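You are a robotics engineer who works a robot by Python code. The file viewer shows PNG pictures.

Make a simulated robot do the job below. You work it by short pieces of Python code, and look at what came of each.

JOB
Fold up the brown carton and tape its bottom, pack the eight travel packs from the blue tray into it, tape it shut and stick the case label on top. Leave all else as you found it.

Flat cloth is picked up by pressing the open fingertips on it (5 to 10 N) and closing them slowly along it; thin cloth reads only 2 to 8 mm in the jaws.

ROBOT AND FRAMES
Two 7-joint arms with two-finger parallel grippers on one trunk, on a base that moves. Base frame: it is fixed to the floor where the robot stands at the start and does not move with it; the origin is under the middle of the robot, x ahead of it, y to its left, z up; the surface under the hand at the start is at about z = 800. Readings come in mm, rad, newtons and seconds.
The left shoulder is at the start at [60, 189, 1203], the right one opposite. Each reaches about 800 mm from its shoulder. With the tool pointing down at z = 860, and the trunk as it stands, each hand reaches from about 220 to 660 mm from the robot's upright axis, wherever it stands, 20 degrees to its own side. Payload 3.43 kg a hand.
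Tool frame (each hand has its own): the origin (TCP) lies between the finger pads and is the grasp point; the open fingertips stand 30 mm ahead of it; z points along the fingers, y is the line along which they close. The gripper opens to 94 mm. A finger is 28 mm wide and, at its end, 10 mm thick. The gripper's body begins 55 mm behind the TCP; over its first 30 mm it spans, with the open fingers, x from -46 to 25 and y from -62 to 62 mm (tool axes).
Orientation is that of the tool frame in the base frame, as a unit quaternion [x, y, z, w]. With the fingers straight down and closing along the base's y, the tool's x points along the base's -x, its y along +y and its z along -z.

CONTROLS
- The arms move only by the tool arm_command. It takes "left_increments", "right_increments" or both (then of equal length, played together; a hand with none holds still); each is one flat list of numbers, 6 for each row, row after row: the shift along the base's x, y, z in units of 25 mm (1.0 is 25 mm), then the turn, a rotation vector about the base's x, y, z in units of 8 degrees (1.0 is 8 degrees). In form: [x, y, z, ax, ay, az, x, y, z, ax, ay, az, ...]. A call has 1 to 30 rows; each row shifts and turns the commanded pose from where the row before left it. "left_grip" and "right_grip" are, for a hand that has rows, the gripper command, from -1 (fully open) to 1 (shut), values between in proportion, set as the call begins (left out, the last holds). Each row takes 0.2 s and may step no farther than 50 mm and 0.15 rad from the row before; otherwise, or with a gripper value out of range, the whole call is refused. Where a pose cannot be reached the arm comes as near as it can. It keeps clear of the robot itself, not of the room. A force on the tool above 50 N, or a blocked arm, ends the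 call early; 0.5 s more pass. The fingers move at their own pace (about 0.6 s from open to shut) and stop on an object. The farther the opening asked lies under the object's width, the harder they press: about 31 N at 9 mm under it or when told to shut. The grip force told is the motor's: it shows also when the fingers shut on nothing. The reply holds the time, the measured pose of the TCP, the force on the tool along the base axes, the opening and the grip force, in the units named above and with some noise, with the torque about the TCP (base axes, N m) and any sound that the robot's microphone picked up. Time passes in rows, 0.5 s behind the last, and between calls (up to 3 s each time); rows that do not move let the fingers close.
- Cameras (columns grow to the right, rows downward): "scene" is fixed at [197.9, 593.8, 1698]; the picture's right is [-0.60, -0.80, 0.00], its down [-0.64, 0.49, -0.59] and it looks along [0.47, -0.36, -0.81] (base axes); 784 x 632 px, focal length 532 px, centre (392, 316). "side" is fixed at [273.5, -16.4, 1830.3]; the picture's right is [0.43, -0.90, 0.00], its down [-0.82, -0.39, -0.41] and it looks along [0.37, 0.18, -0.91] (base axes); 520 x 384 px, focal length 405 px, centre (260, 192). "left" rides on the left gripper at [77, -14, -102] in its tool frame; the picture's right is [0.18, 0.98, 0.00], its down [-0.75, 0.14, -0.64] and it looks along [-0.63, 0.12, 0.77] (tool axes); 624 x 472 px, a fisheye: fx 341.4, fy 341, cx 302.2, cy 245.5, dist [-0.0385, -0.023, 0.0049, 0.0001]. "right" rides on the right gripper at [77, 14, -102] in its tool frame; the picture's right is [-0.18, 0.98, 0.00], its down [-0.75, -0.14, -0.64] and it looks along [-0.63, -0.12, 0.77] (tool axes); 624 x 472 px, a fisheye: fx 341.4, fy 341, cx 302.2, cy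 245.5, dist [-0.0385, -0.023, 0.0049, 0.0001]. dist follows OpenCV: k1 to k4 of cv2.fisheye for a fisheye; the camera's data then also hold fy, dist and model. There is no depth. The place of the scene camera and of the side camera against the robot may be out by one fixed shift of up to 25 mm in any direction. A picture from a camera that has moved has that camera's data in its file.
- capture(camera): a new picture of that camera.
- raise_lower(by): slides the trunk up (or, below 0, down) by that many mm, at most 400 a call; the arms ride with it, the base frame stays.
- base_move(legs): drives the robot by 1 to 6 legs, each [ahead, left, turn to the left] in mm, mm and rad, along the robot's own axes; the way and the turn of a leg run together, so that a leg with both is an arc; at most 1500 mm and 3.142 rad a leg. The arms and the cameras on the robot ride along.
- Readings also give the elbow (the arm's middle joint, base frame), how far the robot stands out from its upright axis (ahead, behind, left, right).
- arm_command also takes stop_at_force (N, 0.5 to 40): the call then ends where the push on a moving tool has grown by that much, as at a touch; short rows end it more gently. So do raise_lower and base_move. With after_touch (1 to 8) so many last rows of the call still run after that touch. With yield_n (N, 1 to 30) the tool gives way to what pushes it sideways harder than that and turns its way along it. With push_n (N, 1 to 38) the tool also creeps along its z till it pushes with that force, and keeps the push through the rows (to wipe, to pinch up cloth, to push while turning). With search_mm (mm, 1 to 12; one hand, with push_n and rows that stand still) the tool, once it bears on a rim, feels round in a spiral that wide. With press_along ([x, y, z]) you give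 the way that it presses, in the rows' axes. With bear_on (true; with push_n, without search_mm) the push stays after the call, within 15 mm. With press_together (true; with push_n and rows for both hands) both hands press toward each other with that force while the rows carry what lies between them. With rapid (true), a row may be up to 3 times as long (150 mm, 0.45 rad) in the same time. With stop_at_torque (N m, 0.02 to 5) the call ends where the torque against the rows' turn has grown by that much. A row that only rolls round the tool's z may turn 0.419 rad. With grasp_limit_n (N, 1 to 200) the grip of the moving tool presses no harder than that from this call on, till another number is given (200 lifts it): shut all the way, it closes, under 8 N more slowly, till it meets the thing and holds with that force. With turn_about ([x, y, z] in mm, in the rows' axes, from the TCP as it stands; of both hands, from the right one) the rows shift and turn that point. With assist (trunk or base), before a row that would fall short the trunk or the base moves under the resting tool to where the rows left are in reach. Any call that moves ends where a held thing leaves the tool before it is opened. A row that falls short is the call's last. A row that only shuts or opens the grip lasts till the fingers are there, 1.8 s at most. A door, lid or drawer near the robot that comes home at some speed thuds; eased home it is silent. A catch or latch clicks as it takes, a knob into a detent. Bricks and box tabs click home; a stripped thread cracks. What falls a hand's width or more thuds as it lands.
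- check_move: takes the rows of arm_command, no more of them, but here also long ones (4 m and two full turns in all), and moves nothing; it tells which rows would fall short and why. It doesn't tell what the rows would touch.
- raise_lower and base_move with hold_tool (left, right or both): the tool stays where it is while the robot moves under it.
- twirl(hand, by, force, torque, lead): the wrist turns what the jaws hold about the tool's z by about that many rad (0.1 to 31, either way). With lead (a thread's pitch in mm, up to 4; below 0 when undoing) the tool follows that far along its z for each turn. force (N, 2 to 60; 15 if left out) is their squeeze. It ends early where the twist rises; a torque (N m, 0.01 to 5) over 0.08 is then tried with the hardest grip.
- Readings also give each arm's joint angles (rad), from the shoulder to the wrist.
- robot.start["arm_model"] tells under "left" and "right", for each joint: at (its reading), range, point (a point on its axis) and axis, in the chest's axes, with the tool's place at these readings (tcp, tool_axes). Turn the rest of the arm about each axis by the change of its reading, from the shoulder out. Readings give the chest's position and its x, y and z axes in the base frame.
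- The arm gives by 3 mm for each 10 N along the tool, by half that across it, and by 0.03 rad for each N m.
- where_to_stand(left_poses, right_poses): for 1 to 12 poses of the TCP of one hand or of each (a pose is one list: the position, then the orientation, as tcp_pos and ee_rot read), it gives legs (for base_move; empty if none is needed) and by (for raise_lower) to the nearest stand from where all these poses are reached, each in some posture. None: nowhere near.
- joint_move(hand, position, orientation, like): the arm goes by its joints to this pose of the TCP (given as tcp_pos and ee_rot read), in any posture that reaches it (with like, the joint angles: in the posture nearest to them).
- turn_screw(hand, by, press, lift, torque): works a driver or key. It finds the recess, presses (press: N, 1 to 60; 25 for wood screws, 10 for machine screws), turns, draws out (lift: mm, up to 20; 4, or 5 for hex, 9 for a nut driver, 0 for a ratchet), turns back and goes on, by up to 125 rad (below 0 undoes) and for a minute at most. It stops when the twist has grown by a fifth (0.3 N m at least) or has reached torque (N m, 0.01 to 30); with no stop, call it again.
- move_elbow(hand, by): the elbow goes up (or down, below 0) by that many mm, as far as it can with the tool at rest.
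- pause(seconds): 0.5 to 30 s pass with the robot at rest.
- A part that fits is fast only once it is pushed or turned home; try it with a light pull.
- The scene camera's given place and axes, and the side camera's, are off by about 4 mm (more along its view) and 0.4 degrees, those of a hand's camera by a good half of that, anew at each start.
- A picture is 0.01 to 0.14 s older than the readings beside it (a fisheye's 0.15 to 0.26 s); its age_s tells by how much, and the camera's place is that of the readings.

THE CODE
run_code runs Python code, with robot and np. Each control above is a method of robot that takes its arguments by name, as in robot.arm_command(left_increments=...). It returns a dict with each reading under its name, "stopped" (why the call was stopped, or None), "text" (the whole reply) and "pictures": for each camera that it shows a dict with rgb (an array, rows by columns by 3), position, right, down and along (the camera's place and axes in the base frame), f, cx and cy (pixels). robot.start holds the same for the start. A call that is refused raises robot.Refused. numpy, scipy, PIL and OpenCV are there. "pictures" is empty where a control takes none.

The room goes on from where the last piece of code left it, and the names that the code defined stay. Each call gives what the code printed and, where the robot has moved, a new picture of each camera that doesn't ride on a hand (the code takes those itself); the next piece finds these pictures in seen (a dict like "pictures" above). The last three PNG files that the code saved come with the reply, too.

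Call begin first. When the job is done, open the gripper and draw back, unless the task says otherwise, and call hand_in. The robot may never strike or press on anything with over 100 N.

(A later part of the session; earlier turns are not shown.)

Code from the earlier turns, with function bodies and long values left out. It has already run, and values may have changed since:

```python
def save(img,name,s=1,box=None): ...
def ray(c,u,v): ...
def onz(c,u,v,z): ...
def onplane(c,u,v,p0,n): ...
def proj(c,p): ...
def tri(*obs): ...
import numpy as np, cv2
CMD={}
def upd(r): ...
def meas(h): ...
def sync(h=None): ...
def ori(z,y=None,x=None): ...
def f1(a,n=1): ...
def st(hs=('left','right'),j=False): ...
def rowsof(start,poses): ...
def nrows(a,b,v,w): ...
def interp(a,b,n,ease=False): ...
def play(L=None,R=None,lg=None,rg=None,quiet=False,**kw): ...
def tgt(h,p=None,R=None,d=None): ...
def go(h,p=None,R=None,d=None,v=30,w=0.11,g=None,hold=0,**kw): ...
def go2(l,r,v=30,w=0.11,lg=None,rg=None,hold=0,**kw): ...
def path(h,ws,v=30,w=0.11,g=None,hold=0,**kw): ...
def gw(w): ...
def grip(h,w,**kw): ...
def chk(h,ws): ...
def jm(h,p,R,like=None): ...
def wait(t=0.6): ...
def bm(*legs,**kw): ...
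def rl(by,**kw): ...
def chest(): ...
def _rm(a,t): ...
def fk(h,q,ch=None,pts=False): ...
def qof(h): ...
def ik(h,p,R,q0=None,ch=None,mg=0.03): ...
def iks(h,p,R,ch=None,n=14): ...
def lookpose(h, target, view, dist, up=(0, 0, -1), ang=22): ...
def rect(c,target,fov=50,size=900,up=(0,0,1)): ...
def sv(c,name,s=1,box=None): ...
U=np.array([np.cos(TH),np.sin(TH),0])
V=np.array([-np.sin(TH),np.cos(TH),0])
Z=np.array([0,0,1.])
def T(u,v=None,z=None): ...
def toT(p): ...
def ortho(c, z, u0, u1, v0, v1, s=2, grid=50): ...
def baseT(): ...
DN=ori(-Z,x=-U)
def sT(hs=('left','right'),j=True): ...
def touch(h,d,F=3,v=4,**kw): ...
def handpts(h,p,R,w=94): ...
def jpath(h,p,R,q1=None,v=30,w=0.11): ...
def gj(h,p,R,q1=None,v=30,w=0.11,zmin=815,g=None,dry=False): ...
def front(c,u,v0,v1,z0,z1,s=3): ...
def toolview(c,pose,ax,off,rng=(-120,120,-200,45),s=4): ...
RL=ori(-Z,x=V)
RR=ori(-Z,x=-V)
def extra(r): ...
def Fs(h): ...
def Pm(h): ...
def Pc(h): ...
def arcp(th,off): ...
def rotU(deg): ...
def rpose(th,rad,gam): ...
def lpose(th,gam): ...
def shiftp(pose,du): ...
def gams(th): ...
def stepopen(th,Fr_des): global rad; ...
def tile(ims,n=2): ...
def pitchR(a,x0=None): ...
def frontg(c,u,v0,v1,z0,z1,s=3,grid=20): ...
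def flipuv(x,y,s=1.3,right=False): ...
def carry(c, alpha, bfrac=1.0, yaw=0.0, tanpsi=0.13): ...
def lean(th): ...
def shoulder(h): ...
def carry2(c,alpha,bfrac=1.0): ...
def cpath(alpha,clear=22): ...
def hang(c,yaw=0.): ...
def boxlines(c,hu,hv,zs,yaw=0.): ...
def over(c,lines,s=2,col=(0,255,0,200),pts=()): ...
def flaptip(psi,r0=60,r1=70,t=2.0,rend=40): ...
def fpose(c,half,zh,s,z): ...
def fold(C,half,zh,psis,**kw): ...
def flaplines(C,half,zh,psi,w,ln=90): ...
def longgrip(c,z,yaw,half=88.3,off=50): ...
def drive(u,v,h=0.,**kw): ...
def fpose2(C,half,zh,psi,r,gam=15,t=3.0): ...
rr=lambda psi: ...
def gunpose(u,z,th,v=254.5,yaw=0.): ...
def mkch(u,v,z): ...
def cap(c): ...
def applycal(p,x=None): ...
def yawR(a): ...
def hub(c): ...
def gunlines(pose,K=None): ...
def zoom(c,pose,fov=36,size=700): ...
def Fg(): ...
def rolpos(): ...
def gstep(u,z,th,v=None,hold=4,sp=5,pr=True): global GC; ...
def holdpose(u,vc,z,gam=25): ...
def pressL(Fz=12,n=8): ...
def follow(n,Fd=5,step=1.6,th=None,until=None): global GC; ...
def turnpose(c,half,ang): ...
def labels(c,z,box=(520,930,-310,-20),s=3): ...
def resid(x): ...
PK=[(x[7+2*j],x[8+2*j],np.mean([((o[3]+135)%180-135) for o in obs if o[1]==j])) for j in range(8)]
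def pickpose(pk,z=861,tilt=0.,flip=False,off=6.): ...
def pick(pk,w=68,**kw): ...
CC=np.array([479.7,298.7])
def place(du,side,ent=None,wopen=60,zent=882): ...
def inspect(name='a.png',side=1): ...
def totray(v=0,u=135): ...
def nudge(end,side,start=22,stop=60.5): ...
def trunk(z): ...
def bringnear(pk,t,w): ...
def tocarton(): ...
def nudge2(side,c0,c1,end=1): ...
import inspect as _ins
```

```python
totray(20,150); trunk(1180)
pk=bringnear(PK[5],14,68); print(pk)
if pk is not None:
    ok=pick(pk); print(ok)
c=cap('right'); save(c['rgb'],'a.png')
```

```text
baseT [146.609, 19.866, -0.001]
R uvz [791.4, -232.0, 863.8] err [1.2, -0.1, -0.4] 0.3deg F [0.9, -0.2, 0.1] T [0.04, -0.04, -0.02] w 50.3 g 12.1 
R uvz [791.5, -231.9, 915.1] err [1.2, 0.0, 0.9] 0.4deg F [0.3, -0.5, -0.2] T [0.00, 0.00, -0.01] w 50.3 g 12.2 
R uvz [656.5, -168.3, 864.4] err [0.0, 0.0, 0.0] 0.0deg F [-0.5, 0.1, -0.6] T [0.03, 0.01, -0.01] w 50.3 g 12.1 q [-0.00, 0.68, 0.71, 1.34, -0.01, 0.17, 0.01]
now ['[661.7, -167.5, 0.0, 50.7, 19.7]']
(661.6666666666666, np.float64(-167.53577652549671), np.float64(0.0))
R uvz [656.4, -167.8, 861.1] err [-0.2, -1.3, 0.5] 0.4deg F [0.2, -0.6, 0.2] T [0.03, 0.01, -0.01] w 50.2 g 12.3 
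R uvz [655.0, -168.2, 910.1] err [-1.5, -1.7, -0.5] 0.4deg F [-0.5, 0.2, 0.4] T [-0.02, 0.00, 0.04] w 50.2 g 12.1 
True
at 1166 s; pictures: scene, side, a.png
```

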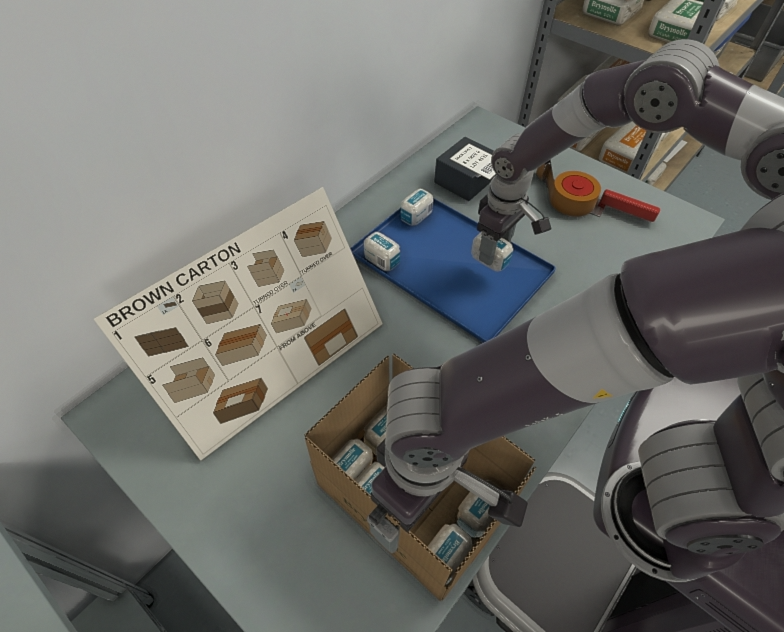

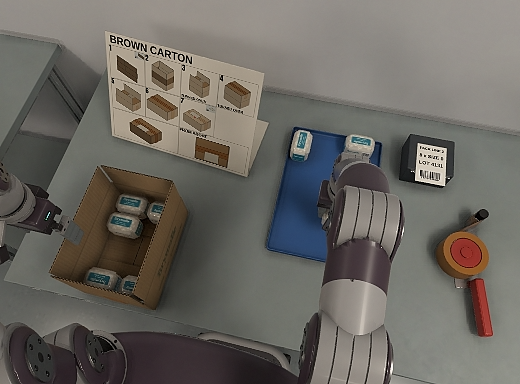

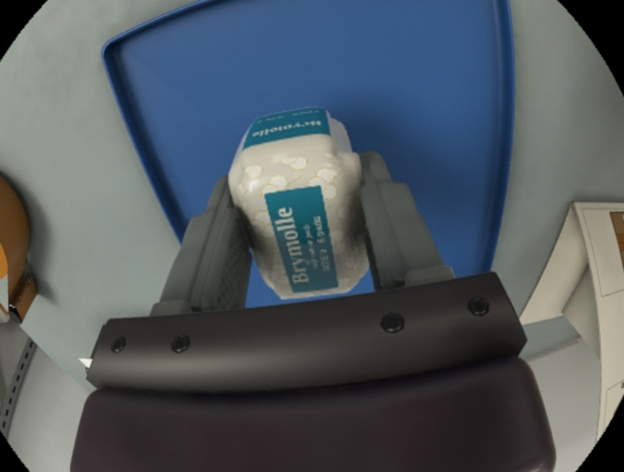

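```python
tocarton()
ok=place(-26,1,wopen=58); print(ok)
if ok: inspect(side=1)
```

```text
baseT [93.111, 305.728, 0.001]
R uvz [453.1, 336.8, 881.9] err [-1.1, 0.2, -0.7] 0.3deg F [0.5, -0.4, -0.2] T [0.00, 0.01, 0.01] w 50.2 g 12.0 
R uvz [453.1, 337.7, 864.1] err [0.0, 0.0, 0.0] 0.0deg F [-0.4, -0.2, 0.3] T [-0.01, 0.02, 0.04] w 50.2 g 11.1 
True
labels ['[458.3, 343.3, -90.0]', '[525.7, 344.5, -90.0]', '[581.1, 341.7, -88.8]']
at 1196 s; pictures: scene, side, a.png
```

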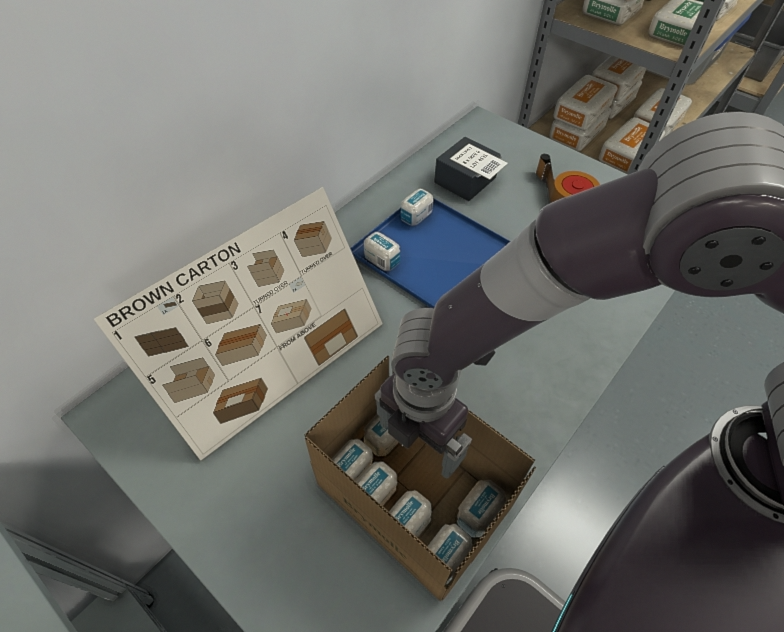

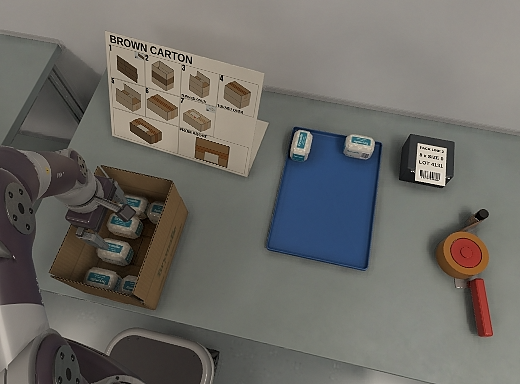

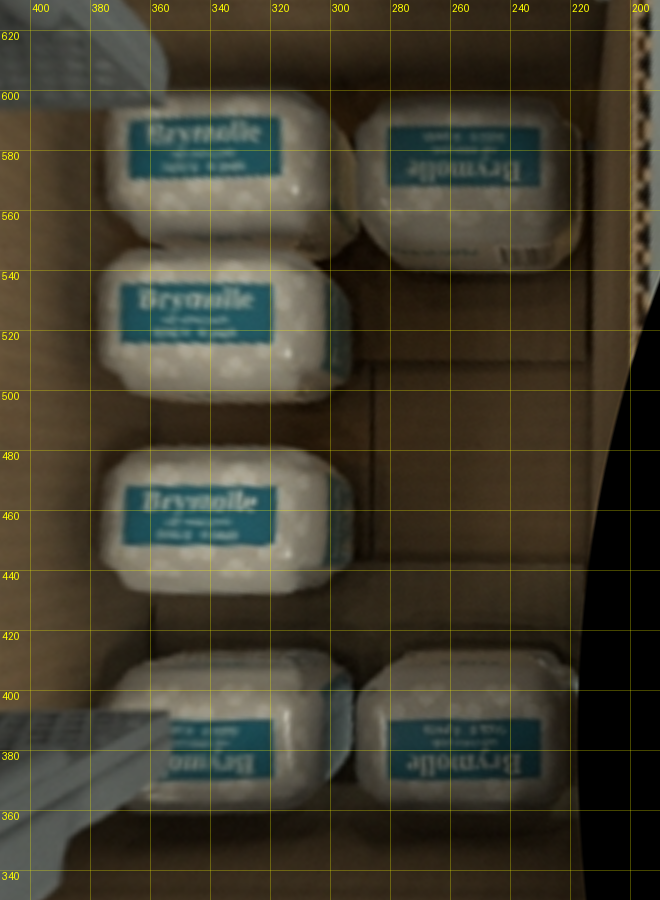

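```python
totray(100,150); trunk(1180)
p,R=pickpose(PK[6],tilt=24,z=863)
print(chk('right',p,R) if False else '')
b=baseT();print(b)
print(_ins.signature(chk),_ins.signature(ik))
```

```text
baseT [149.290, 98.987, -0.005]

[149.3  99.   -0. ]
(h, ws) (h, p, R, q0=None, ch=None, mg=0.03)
at 1205 s; pictures: scene, side
```

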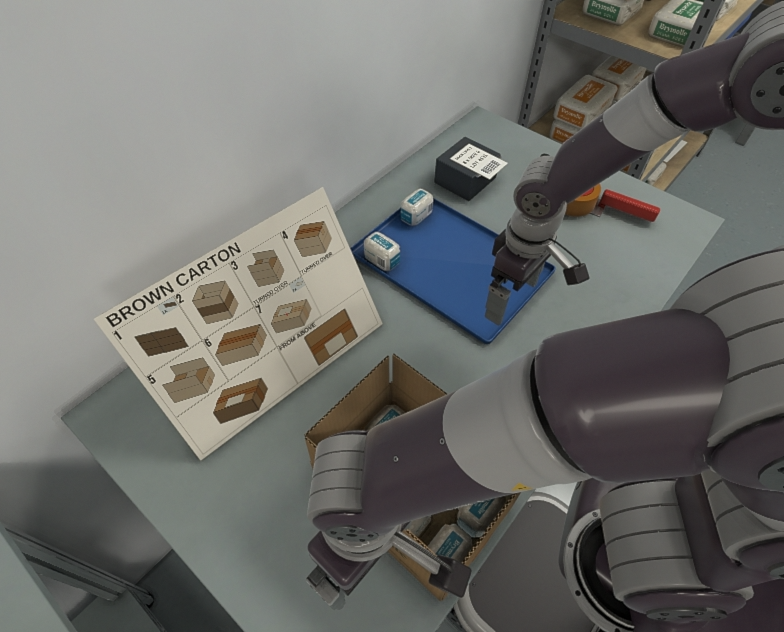

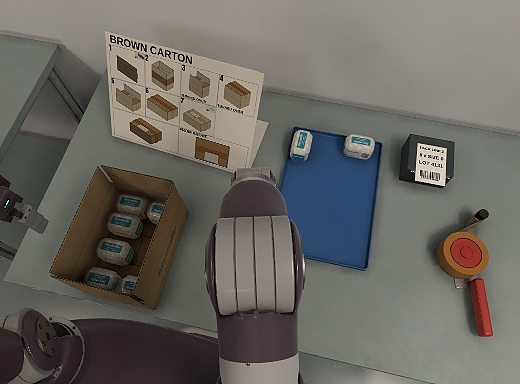

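```python
p,R=pickpose(PK[6],tilt=24,z=863)
print(chk('right',[(p+Z*90,R),(p,R)]))
```

```text
every row is in reach
{'stopped': None, 'text': 'every row is in reach', 'every row is in reach': '', 'pictures': {}}
at 1205 s; pictures: scene, side
```

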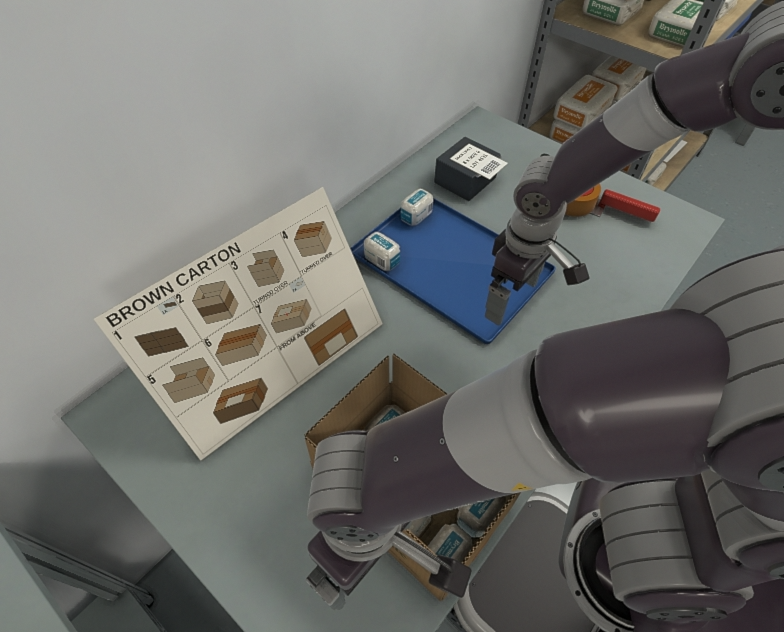

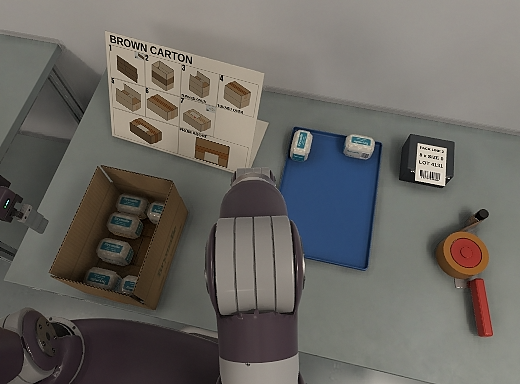

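```python
p,R=pickpose(PK[6],tilt=24,z=863)
go('right',p+Z*110-U*30,R,g=-1,hold=3)
c=cap('right');L=labels(c,862.9,(780,940,-280,0));print([f1(l) for l in L])
save(ortho(c,863,780,960,-280,20,3,20),'a.png'); save(c['rgb'],'b.png')
```

```text
['[862.7, -52.6, -0.8, 51.3, 20.0]', '[896.7, -210.0, -89.1, 51.5, 20.0]']
at 1207 s; pictures: scene, side, a.png, b.png
```

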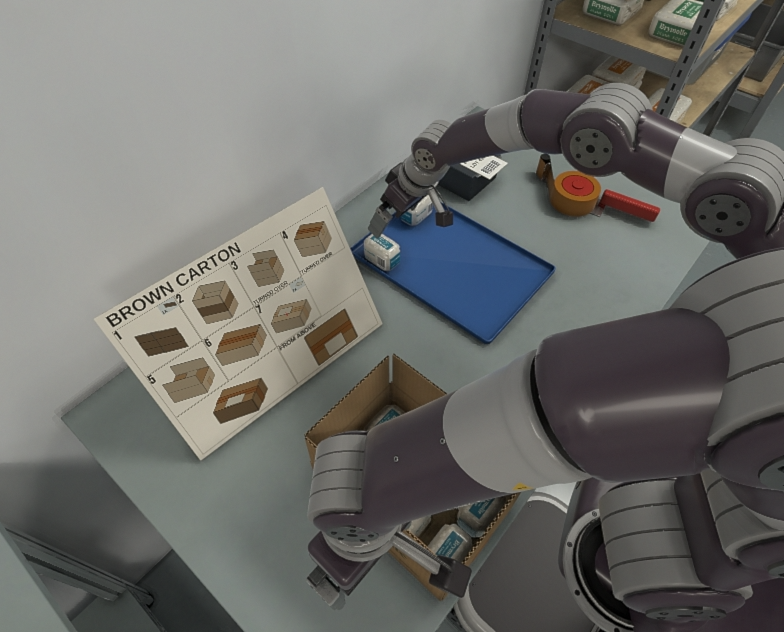

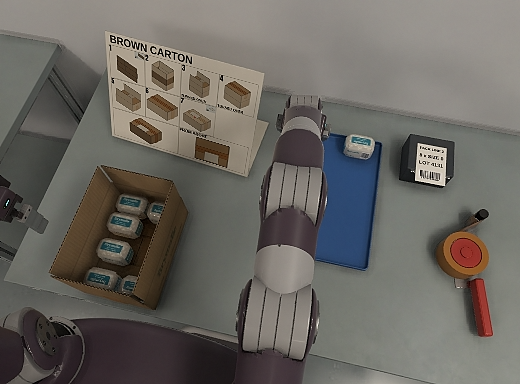

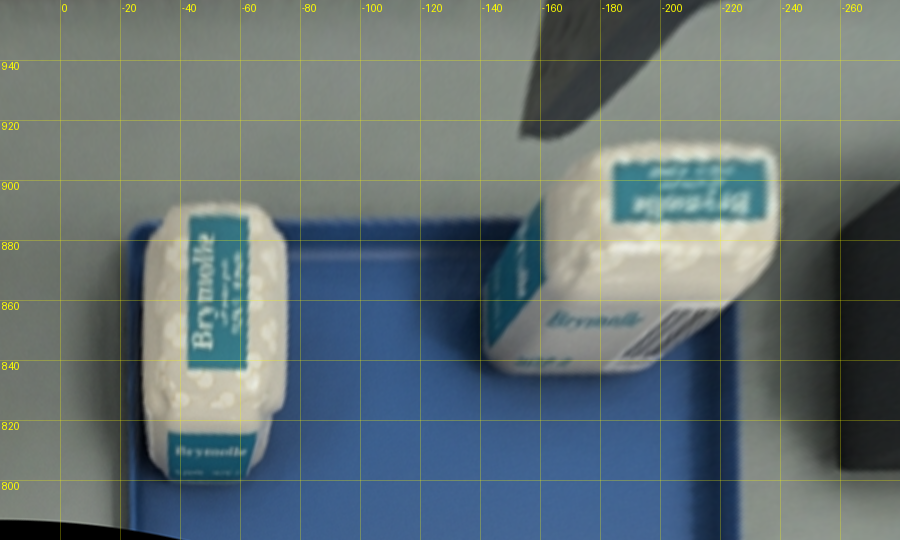

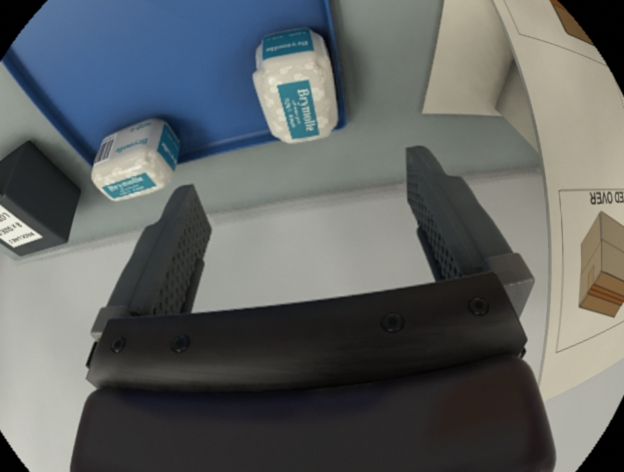

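```python
pk=bringnear((862,-52.6,-0.8),24,68); print(pk)
if pk is not None:
    ok=pick(pk); print(ok)
c=cap('right'); save(c['rgb'],'a.png')
```

```text
R uvz [853.7, -52.7, 861.7] err [-2.4, 0.5, -1.2] 0.2deg F [0.5, -0.2, 1.7] T [0.03, 0.04, 0.00] w 50.7 g 11.9 
R uvz [854.2, -51.9, 913.9] err [-1.9, 1.3, 1.0] 0.2deg F [-1.1, -0.1, -1.1] T [0.00, 0.00, 0.02] w 50.7 g 12.0 
R uvz [652.6, -89.2, 862.9] err [0.0, 0.0, 0.0] 0.0deg F [-0.1, -0.5, 0.3] T [-0.03, 0.03, 0.00] w 50.7 g 11.5 q [-0.01, 0.37, 1.24, 1.10, -0.14, 0.01, 0.15]
now ['[659.0, -88.8, 0.0, 50.7, 19.7]']
(659.0, np.float64(-88.8464736533508), np.float64(0.0))
R uvz [653.1, -88.8, 860.5] err [-0.1, 0.2, -0.1] 0.3deg F [-0.6, -0.3, 0.3] T [-0.00, -0.01, -0.02] w 50.0 g 11.8 
R uvz [651.8, -88.5, 911.2] err [-1.4, 0.5, 0.6] 0.3deg F [-0.2, 0.0, -0.4] T [0.06, 0.03, 0.00] w 50.0 g 11.6 
True
at 1238 s; pictures: scene, side, a.png
```

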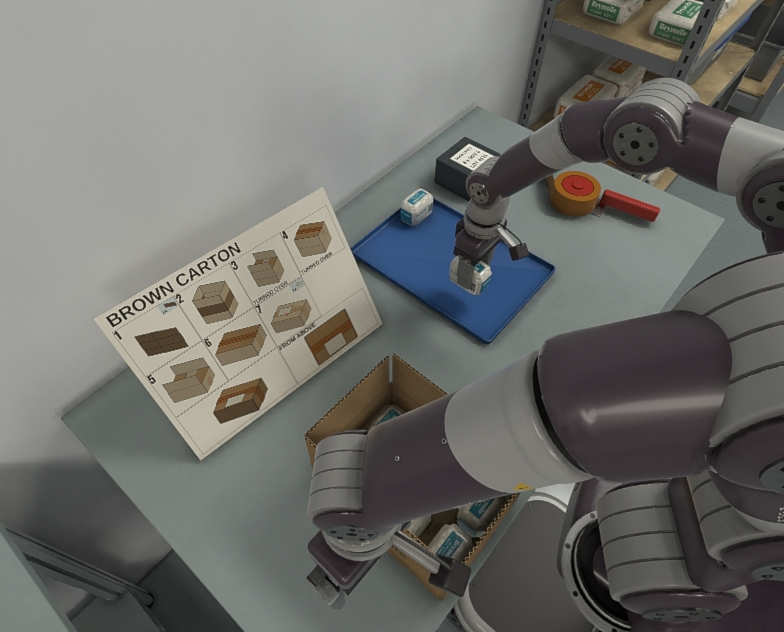

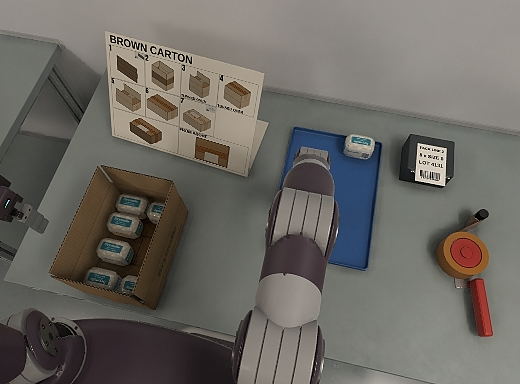

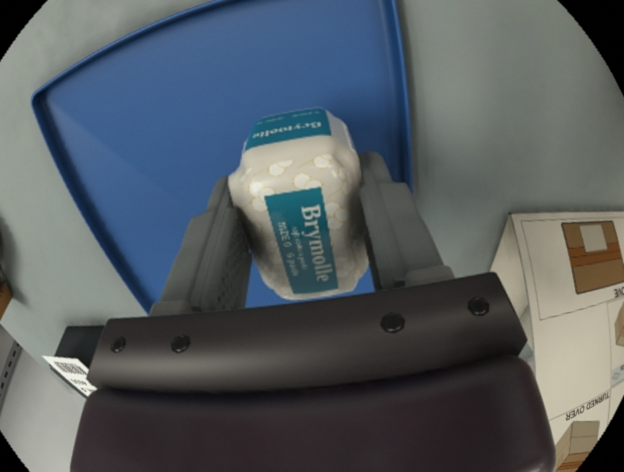

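```python
tocarton()
ok=place(26,-1,ent=16,wopen=57); print(ok)
if ok:
    ok=nudge2(-1,466,484); print(ok)
    inspect(side=-1)
```

```text
baseT [92.036, 302.175, 0.005]
R uvz [507.1, 259.5, 882.1] err [1.3, -1.4, -0.2] 0.4deg F [-0.7, -0.8, -0.4] T [0.02, -0.00, -0.03] w 50.0 g 12.0 
R uvz [507.1, 259.6, 863.4] err [0.0, 0.0, 0.0] 0.0deg F [-0.4, -0.0, 0.1] T [-0.00, -0.02, 0.03] w 50.0 g 11.7 
True
R uvz [483.0, 261.0, 862.3] err [-1.2, 0.8, 0.2] 0.4deg F [0.4, 0.5, 0.1] T [0.02, -0.00, -0.01] w 4.2 g 0.1 
True
labels ['[379.8, 342.5, -89.4]', '[458.3, 342.8, -90.0]', '[520.2, 251.5, -90.0]', '[525.7, 343.2, -90.0]', '[581.2, 340.3, -89.4]']
at 1278 s; pictures: scene, side, a.png
```

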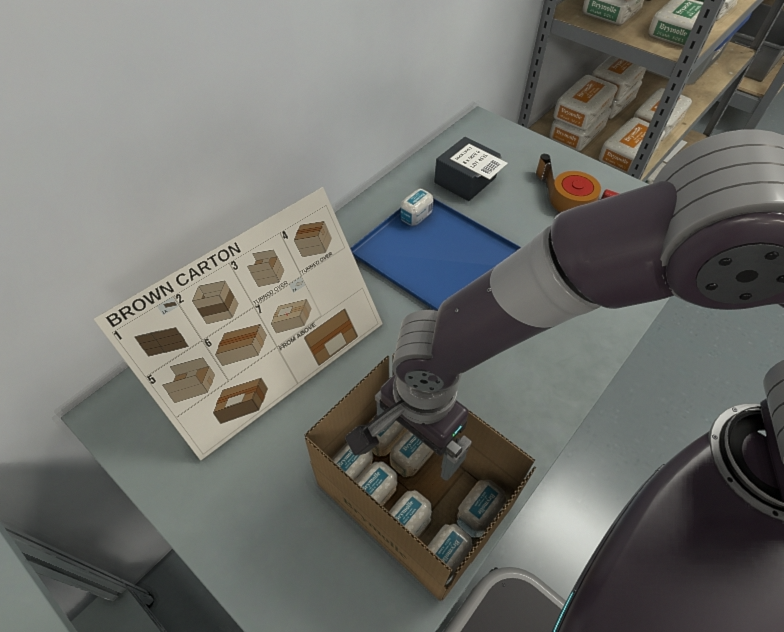

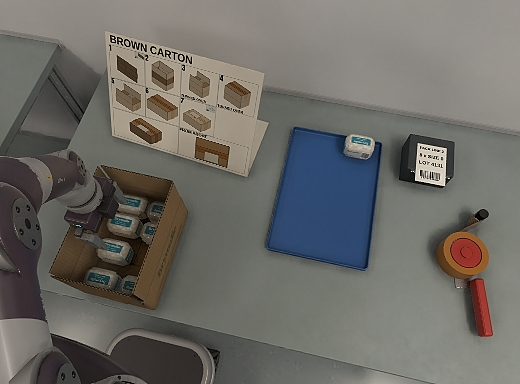

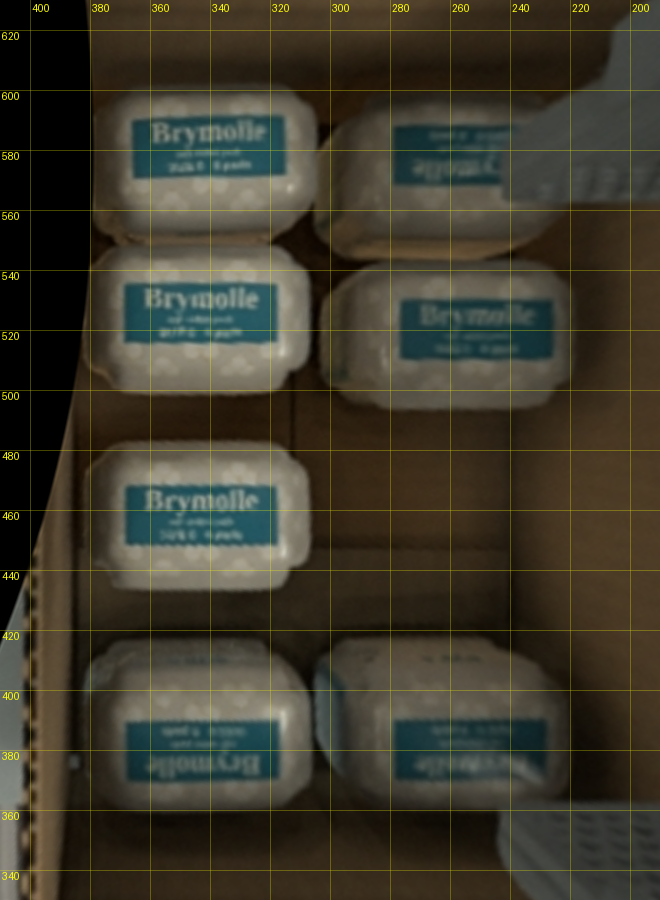

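```python
totray(-20,152); trunk(1180)
p,R=pickpose((895,-209.5,1.0),tilt=30,z=863,off=4)
r=chk('right',[(p+Z*90,R),(p,R)])
if 'every row is in reach' in r['text']:
    go('right',p+Z*100-U*30,R,g=-1,hold=3)
    c=cap('right');L=labels(c,862.9,(780,940,-280,-100));print([f1(l) for l in L])
    save(c['rgb'],'b.png')
sT()
```

```text
baseT [154.846, -20.588, -0.008]
every row is in reach
['[896.7, -210.4, -89.2, 51.4, 20.1]']
L uvz [431.4, 334.7, 1098.4] err [0.1, -0.2, -0.1] 0.0deg F [-0.5, -0.7, -0.2] T [-0.00, 0.03, 0.01] w 93.9 g 0.0 q [0.67, -0.03, 0.28, 2.17, 0.01, 0.71, -0.67]
R uvz [860.1, -209.8, 960.0] err [-0.9, -0.2, -3.0] 0.3deg F [-0.6, 0.7, 0.3] T [-0.00, -0.01, 0.02] w 93.8 g 0.2 q [-0.00, 1.01, 0.43, 0.67, 0.02, 0.50, -0.04]
at 1291 s; pictures: scene, side, b.png
```

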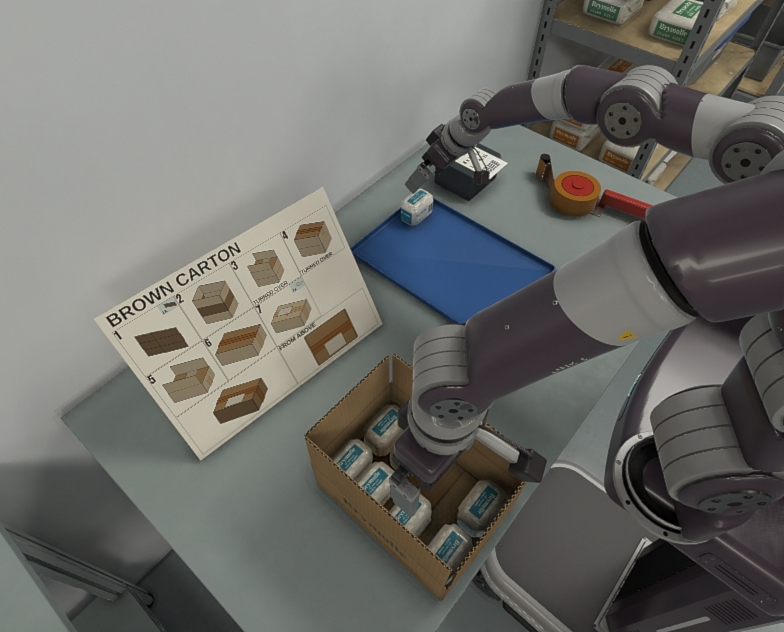

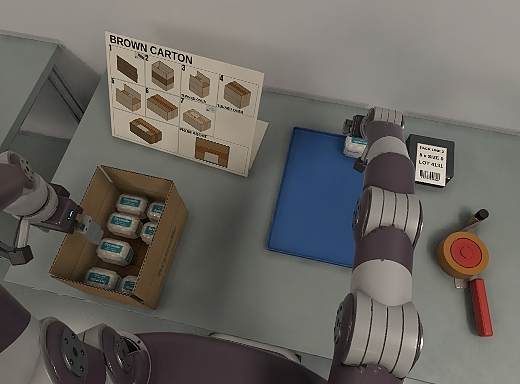

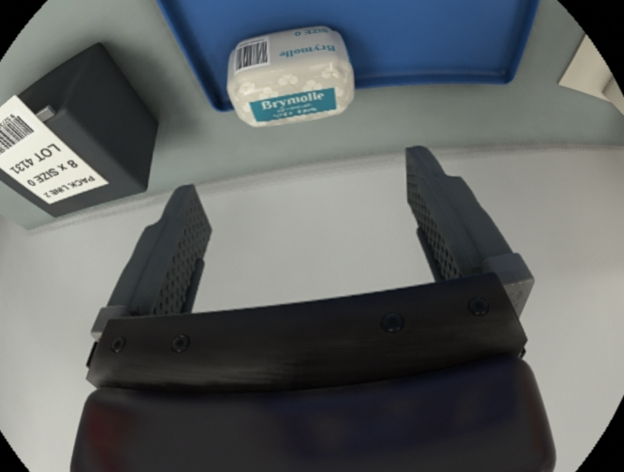

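```python
pk=bringnear((895,-210,0.9),30,92); print(pk)
c=cap('right'); save(c['rgb'],'a.png'); sT()
```

```text
R uvz [890.2, -210.5, 864.0] err [-0.7, 0.1, -0.0] 0.3deg F [1.0, 0.6, 3.6] T [0.03, 0.00, -0.02] w 78.6 g 11.8 
R uvz [891.1, -211.0, 913.6] err [0.2, -0.4, -0.4] 0.3deg F [0.7, -0.1, -0.2] T [0.00, 0.00, 0.01] w 78.6 g 12.0 
R uvz [655.9, -209.5, 863.6] err [0.0, 0.0, 0.0] 0.0deg F [-0.4, -0.1, 0.7] T [0.02, -0.00, -0.03] w 78.6 g 11.3 q [-0.01, 0.48, 1.06, 1.33, 0.00, -0.25, 0.00]
now ['[661.0, -209.0, -90.0, 51.0, 20.0]']
(661.0, np.float64(-208.99008895067058), np.float64(-90.0))
L uvz [430.3, 335.0, 1099.0] err [-1.0, 0.1, 0.5] 0.0deg F [-0.5, 0.1, 0.0] T [-0.01, -0.02, -0.01] w 93.9 g 0.1 q [0.67, -0.05, 0.33, 2.14, 0.01, 0.72, -0.67]
R uvz [649.0, -209.4, 986.0] err [-1.0, 0.1, 1.0] 0.3deg F [0.3, -0.3, 0.0] T [0.03, -0.03, -0.01] w 92.7 g 0.1 q [-0.01, 0.45, 0.66, 1.28, -0.01, 0.76, 0.00]
at 1312 s; pictures: scene, side, a.png
```

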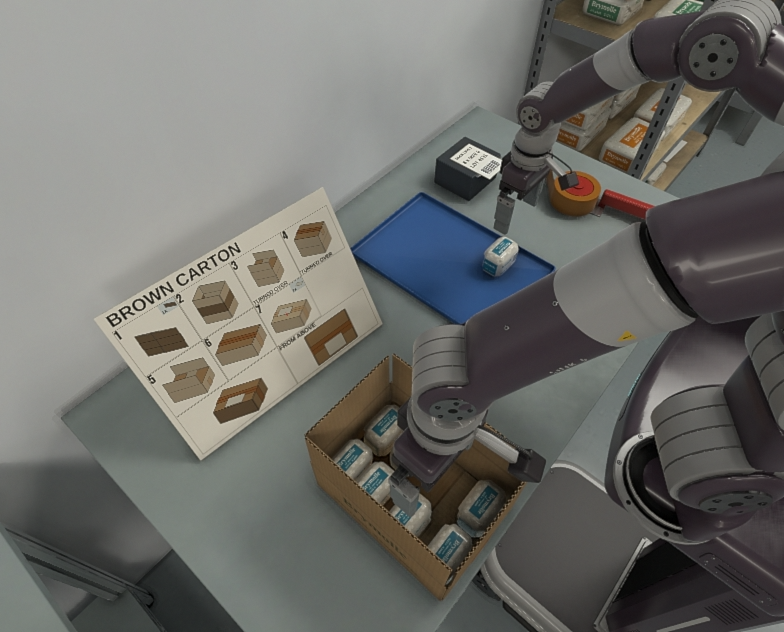

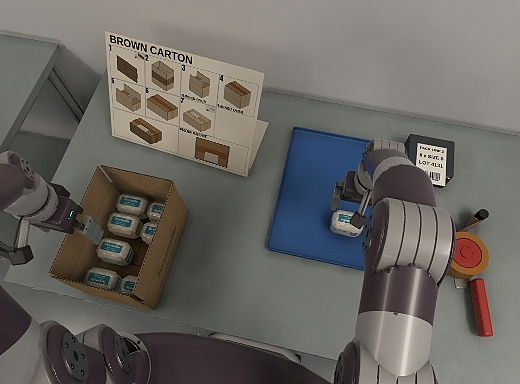

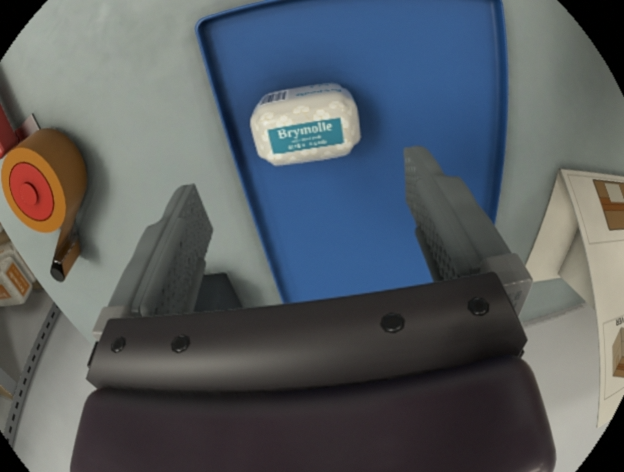

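```python
ok=pick(pk); print(ok)
if ok:
    tocarton()
    ok=place(-29,-1,wopen=57); print(ok)
    if ok: inspect(side=-1)
```

```text
R uvz [660.8, -201.9, 860.9] err [-0.7, 0.5, -0.1] 0.2deg F [-0.3, 0.1, 2.3] T [-0.02, -0.12, -0.01] w 50.3 g 12.3 
R uvz [661.3, -202.2, 910.8] err [-0.1, 0.1, -0.2] 0.3deg F [0.1, -0.5, 0.6] T [0.04, 0.02, 0.02] w 50.3 g 12.5 
True
baseT [89.373, 297.431, 0.001]
R uvz [450.7, 260.0, 881.0] err [-0.1, -1.2, -2.0] 0.3deg F [0.3, -1.0, -0.8] T [0.01, -0.02, 0.01] w 50.3 g 12.2 
R uvz [451.5, 262.3, 863.5] err [0.0, 0.0, 0.0] 0.0deg F [-0.3, 0.1, -0.4] T [0.04, 0.01, -0.03] w 50.3 g 12.0 
True
labels ['[379.4, 343.1, -89.1]', '[455.7, 254.7, -89.5]', '[458.0, 343.5, -90.0]', '[519.5, 252.0, -90.0]', '[525.3, 343.7, -90.0]', '[580.7, 340.9, -88.2]']
at 1353 s; pictures: scene, side, a.png
```

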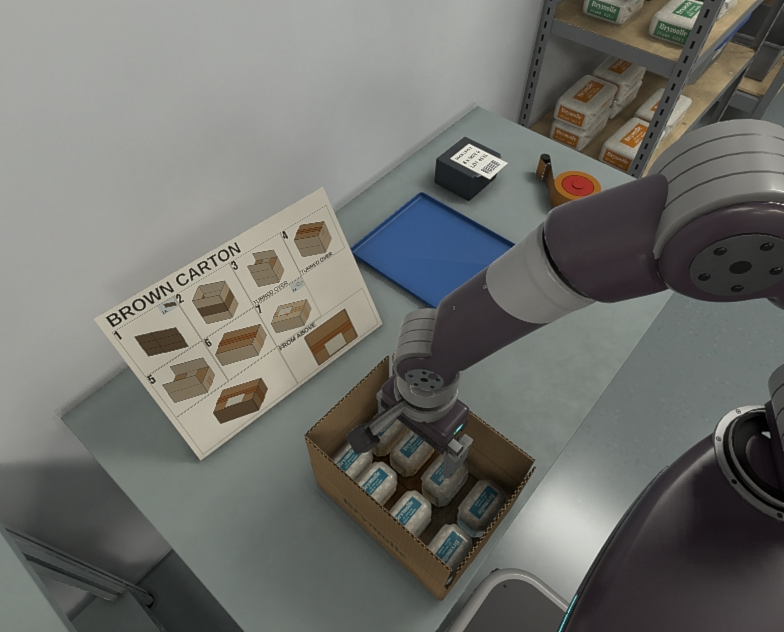

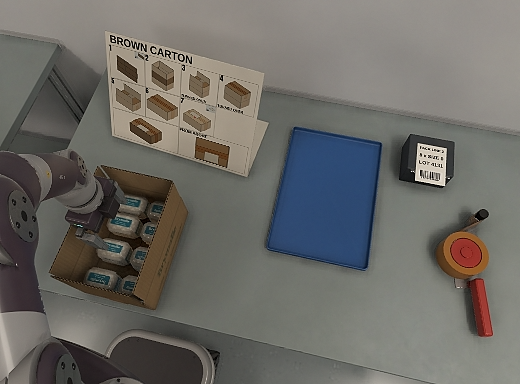

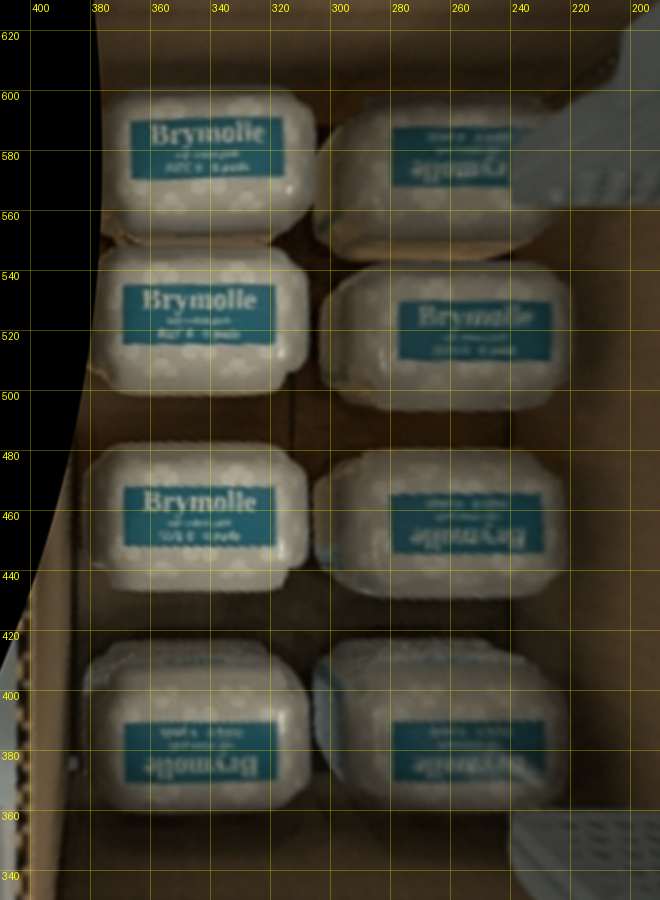

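```python
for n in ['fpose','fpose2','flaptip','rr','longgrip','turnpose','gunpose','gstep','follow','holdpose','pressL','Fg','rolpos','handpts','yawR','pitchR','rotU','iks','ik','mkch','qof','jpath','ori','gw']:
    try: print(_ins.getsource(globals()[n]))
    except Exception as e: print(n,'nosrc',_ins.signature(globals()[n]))
sT()
```

```text
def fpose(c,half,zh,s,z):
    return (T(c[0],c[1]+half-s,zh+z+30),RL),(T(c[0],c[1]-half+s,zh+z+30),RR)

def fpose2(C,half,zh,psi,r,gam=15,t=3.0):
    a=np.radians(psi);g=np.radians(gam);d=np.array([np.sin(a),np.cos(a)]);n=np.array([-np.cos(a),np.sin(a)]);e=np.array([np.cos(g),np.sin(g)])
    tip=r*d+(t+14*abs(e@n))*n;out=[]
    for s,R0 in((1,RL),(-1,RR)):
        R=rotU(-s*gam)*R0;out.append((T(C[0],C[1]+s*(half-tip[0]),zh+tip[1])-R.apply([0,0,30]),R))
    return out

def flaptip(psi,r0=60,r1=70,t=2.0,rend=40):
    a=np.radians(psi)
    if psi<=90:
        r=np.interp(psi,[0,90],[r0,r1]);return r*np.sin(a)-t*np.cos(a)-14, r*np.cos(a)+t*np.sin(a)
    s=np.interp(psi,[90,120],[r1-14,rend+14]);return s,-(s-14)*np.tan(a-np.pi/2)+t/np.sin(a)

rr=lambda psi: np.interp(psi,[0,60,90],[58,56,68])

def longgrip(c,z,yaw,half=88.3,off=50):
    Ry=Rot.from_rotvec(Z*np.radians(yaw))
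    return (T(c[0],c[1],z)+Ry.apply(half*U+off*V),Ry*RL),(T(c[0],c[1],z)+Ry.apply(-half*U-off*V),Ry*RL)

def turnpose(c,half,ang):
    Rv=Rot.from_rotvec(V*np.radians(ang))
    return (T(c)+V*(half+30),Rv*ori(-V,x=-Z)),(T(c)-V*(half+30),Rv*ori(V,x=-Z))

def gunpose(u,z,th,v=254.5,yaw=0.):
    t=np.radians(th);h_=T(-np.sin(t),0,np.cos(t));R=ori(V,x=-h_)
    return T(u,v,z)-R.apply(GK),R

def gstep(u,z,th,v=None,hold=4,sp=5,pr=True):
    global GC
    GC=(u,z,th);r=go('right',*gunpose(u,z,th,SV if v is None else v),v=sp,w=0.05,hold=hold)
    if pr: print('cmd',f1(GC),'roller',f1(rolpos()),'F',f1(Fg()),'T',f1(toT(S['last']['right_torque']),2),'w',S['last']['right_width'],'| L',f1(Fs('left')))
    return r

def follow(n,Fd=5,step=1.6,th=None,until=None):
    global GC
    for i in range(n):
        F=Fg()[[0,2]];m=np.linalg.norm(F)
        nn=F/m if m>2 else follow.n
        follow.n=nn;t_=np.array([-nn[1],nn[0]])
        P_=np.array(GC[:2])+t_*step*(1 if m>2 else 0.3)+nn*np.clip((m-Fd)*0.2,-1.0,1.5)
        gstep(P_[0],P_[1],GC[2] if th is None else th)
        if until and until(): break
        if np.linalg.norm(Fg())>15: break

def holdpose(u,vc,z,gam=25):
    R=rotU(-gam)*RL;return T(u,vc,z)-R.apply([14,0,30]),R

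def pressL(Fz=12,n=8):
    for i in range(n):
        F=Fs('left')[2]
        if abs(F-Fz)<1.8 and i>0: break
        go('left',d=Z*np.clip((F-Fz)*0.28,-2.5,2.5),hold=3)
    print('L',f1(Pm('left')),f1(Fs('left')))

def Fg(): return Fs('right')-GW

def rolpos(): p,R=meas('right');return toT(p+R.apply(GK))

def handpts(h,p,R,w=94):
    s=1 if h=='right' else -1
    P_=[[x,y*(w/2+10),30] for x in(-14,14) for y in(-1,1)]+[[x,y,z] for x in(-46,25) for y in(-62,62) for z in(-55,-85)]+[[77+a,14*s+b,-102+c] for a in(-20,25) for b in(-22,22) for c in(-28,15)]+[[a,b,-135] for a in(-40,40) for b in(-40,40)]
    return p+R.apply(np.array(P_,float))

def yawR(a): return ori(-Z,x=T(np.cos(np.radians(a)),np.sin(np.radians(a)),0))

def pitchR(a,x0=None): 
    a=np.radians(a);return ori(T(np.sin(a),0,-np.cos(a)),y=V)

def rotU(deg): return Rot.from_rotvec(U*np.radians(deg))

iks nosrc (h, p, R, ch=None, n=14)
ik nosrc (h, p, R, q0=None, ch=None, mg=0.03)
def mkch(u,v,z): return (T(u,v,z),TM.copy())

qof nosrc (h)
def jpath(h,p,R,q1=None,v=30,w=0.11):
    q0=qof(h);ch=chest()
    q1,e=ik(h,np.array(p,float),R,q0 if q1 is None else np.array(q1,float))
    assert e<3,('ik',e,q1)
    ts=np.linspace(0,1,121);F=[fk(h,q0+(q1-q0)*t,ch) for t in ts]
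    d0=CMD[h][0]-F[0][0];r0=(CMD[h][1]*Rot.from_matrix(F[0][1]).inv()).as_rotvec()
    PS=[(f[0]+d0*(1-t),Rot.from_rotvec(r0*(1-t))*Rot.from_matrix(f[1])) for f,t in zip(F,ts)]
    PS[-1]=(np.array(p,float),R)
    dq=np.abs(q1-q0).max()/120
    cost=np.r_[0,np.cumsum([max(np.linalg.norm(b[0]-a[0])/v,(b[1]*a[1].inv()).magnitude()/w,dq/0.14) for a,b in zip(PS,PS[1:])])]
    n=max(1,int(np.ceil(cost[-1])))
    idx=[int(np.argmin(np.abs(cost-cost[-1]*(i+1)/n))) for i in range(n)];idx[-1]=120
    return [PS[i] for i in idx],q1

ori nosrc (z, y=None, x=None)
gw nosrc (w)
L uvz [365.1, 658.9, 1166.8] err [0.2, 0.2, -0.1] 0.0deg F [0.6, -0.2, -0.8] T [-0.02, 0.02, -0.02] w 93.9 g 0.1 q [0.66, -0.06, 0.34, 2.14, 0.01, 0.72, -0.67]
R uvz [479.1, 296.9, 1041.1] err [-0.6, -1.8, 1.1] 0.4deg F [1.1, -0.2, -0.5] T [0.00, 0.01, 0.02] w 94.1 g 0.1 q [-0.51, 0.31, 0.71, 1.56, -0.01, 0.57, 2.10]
at 1353 s; pictures: none, as the robot has not moved
```

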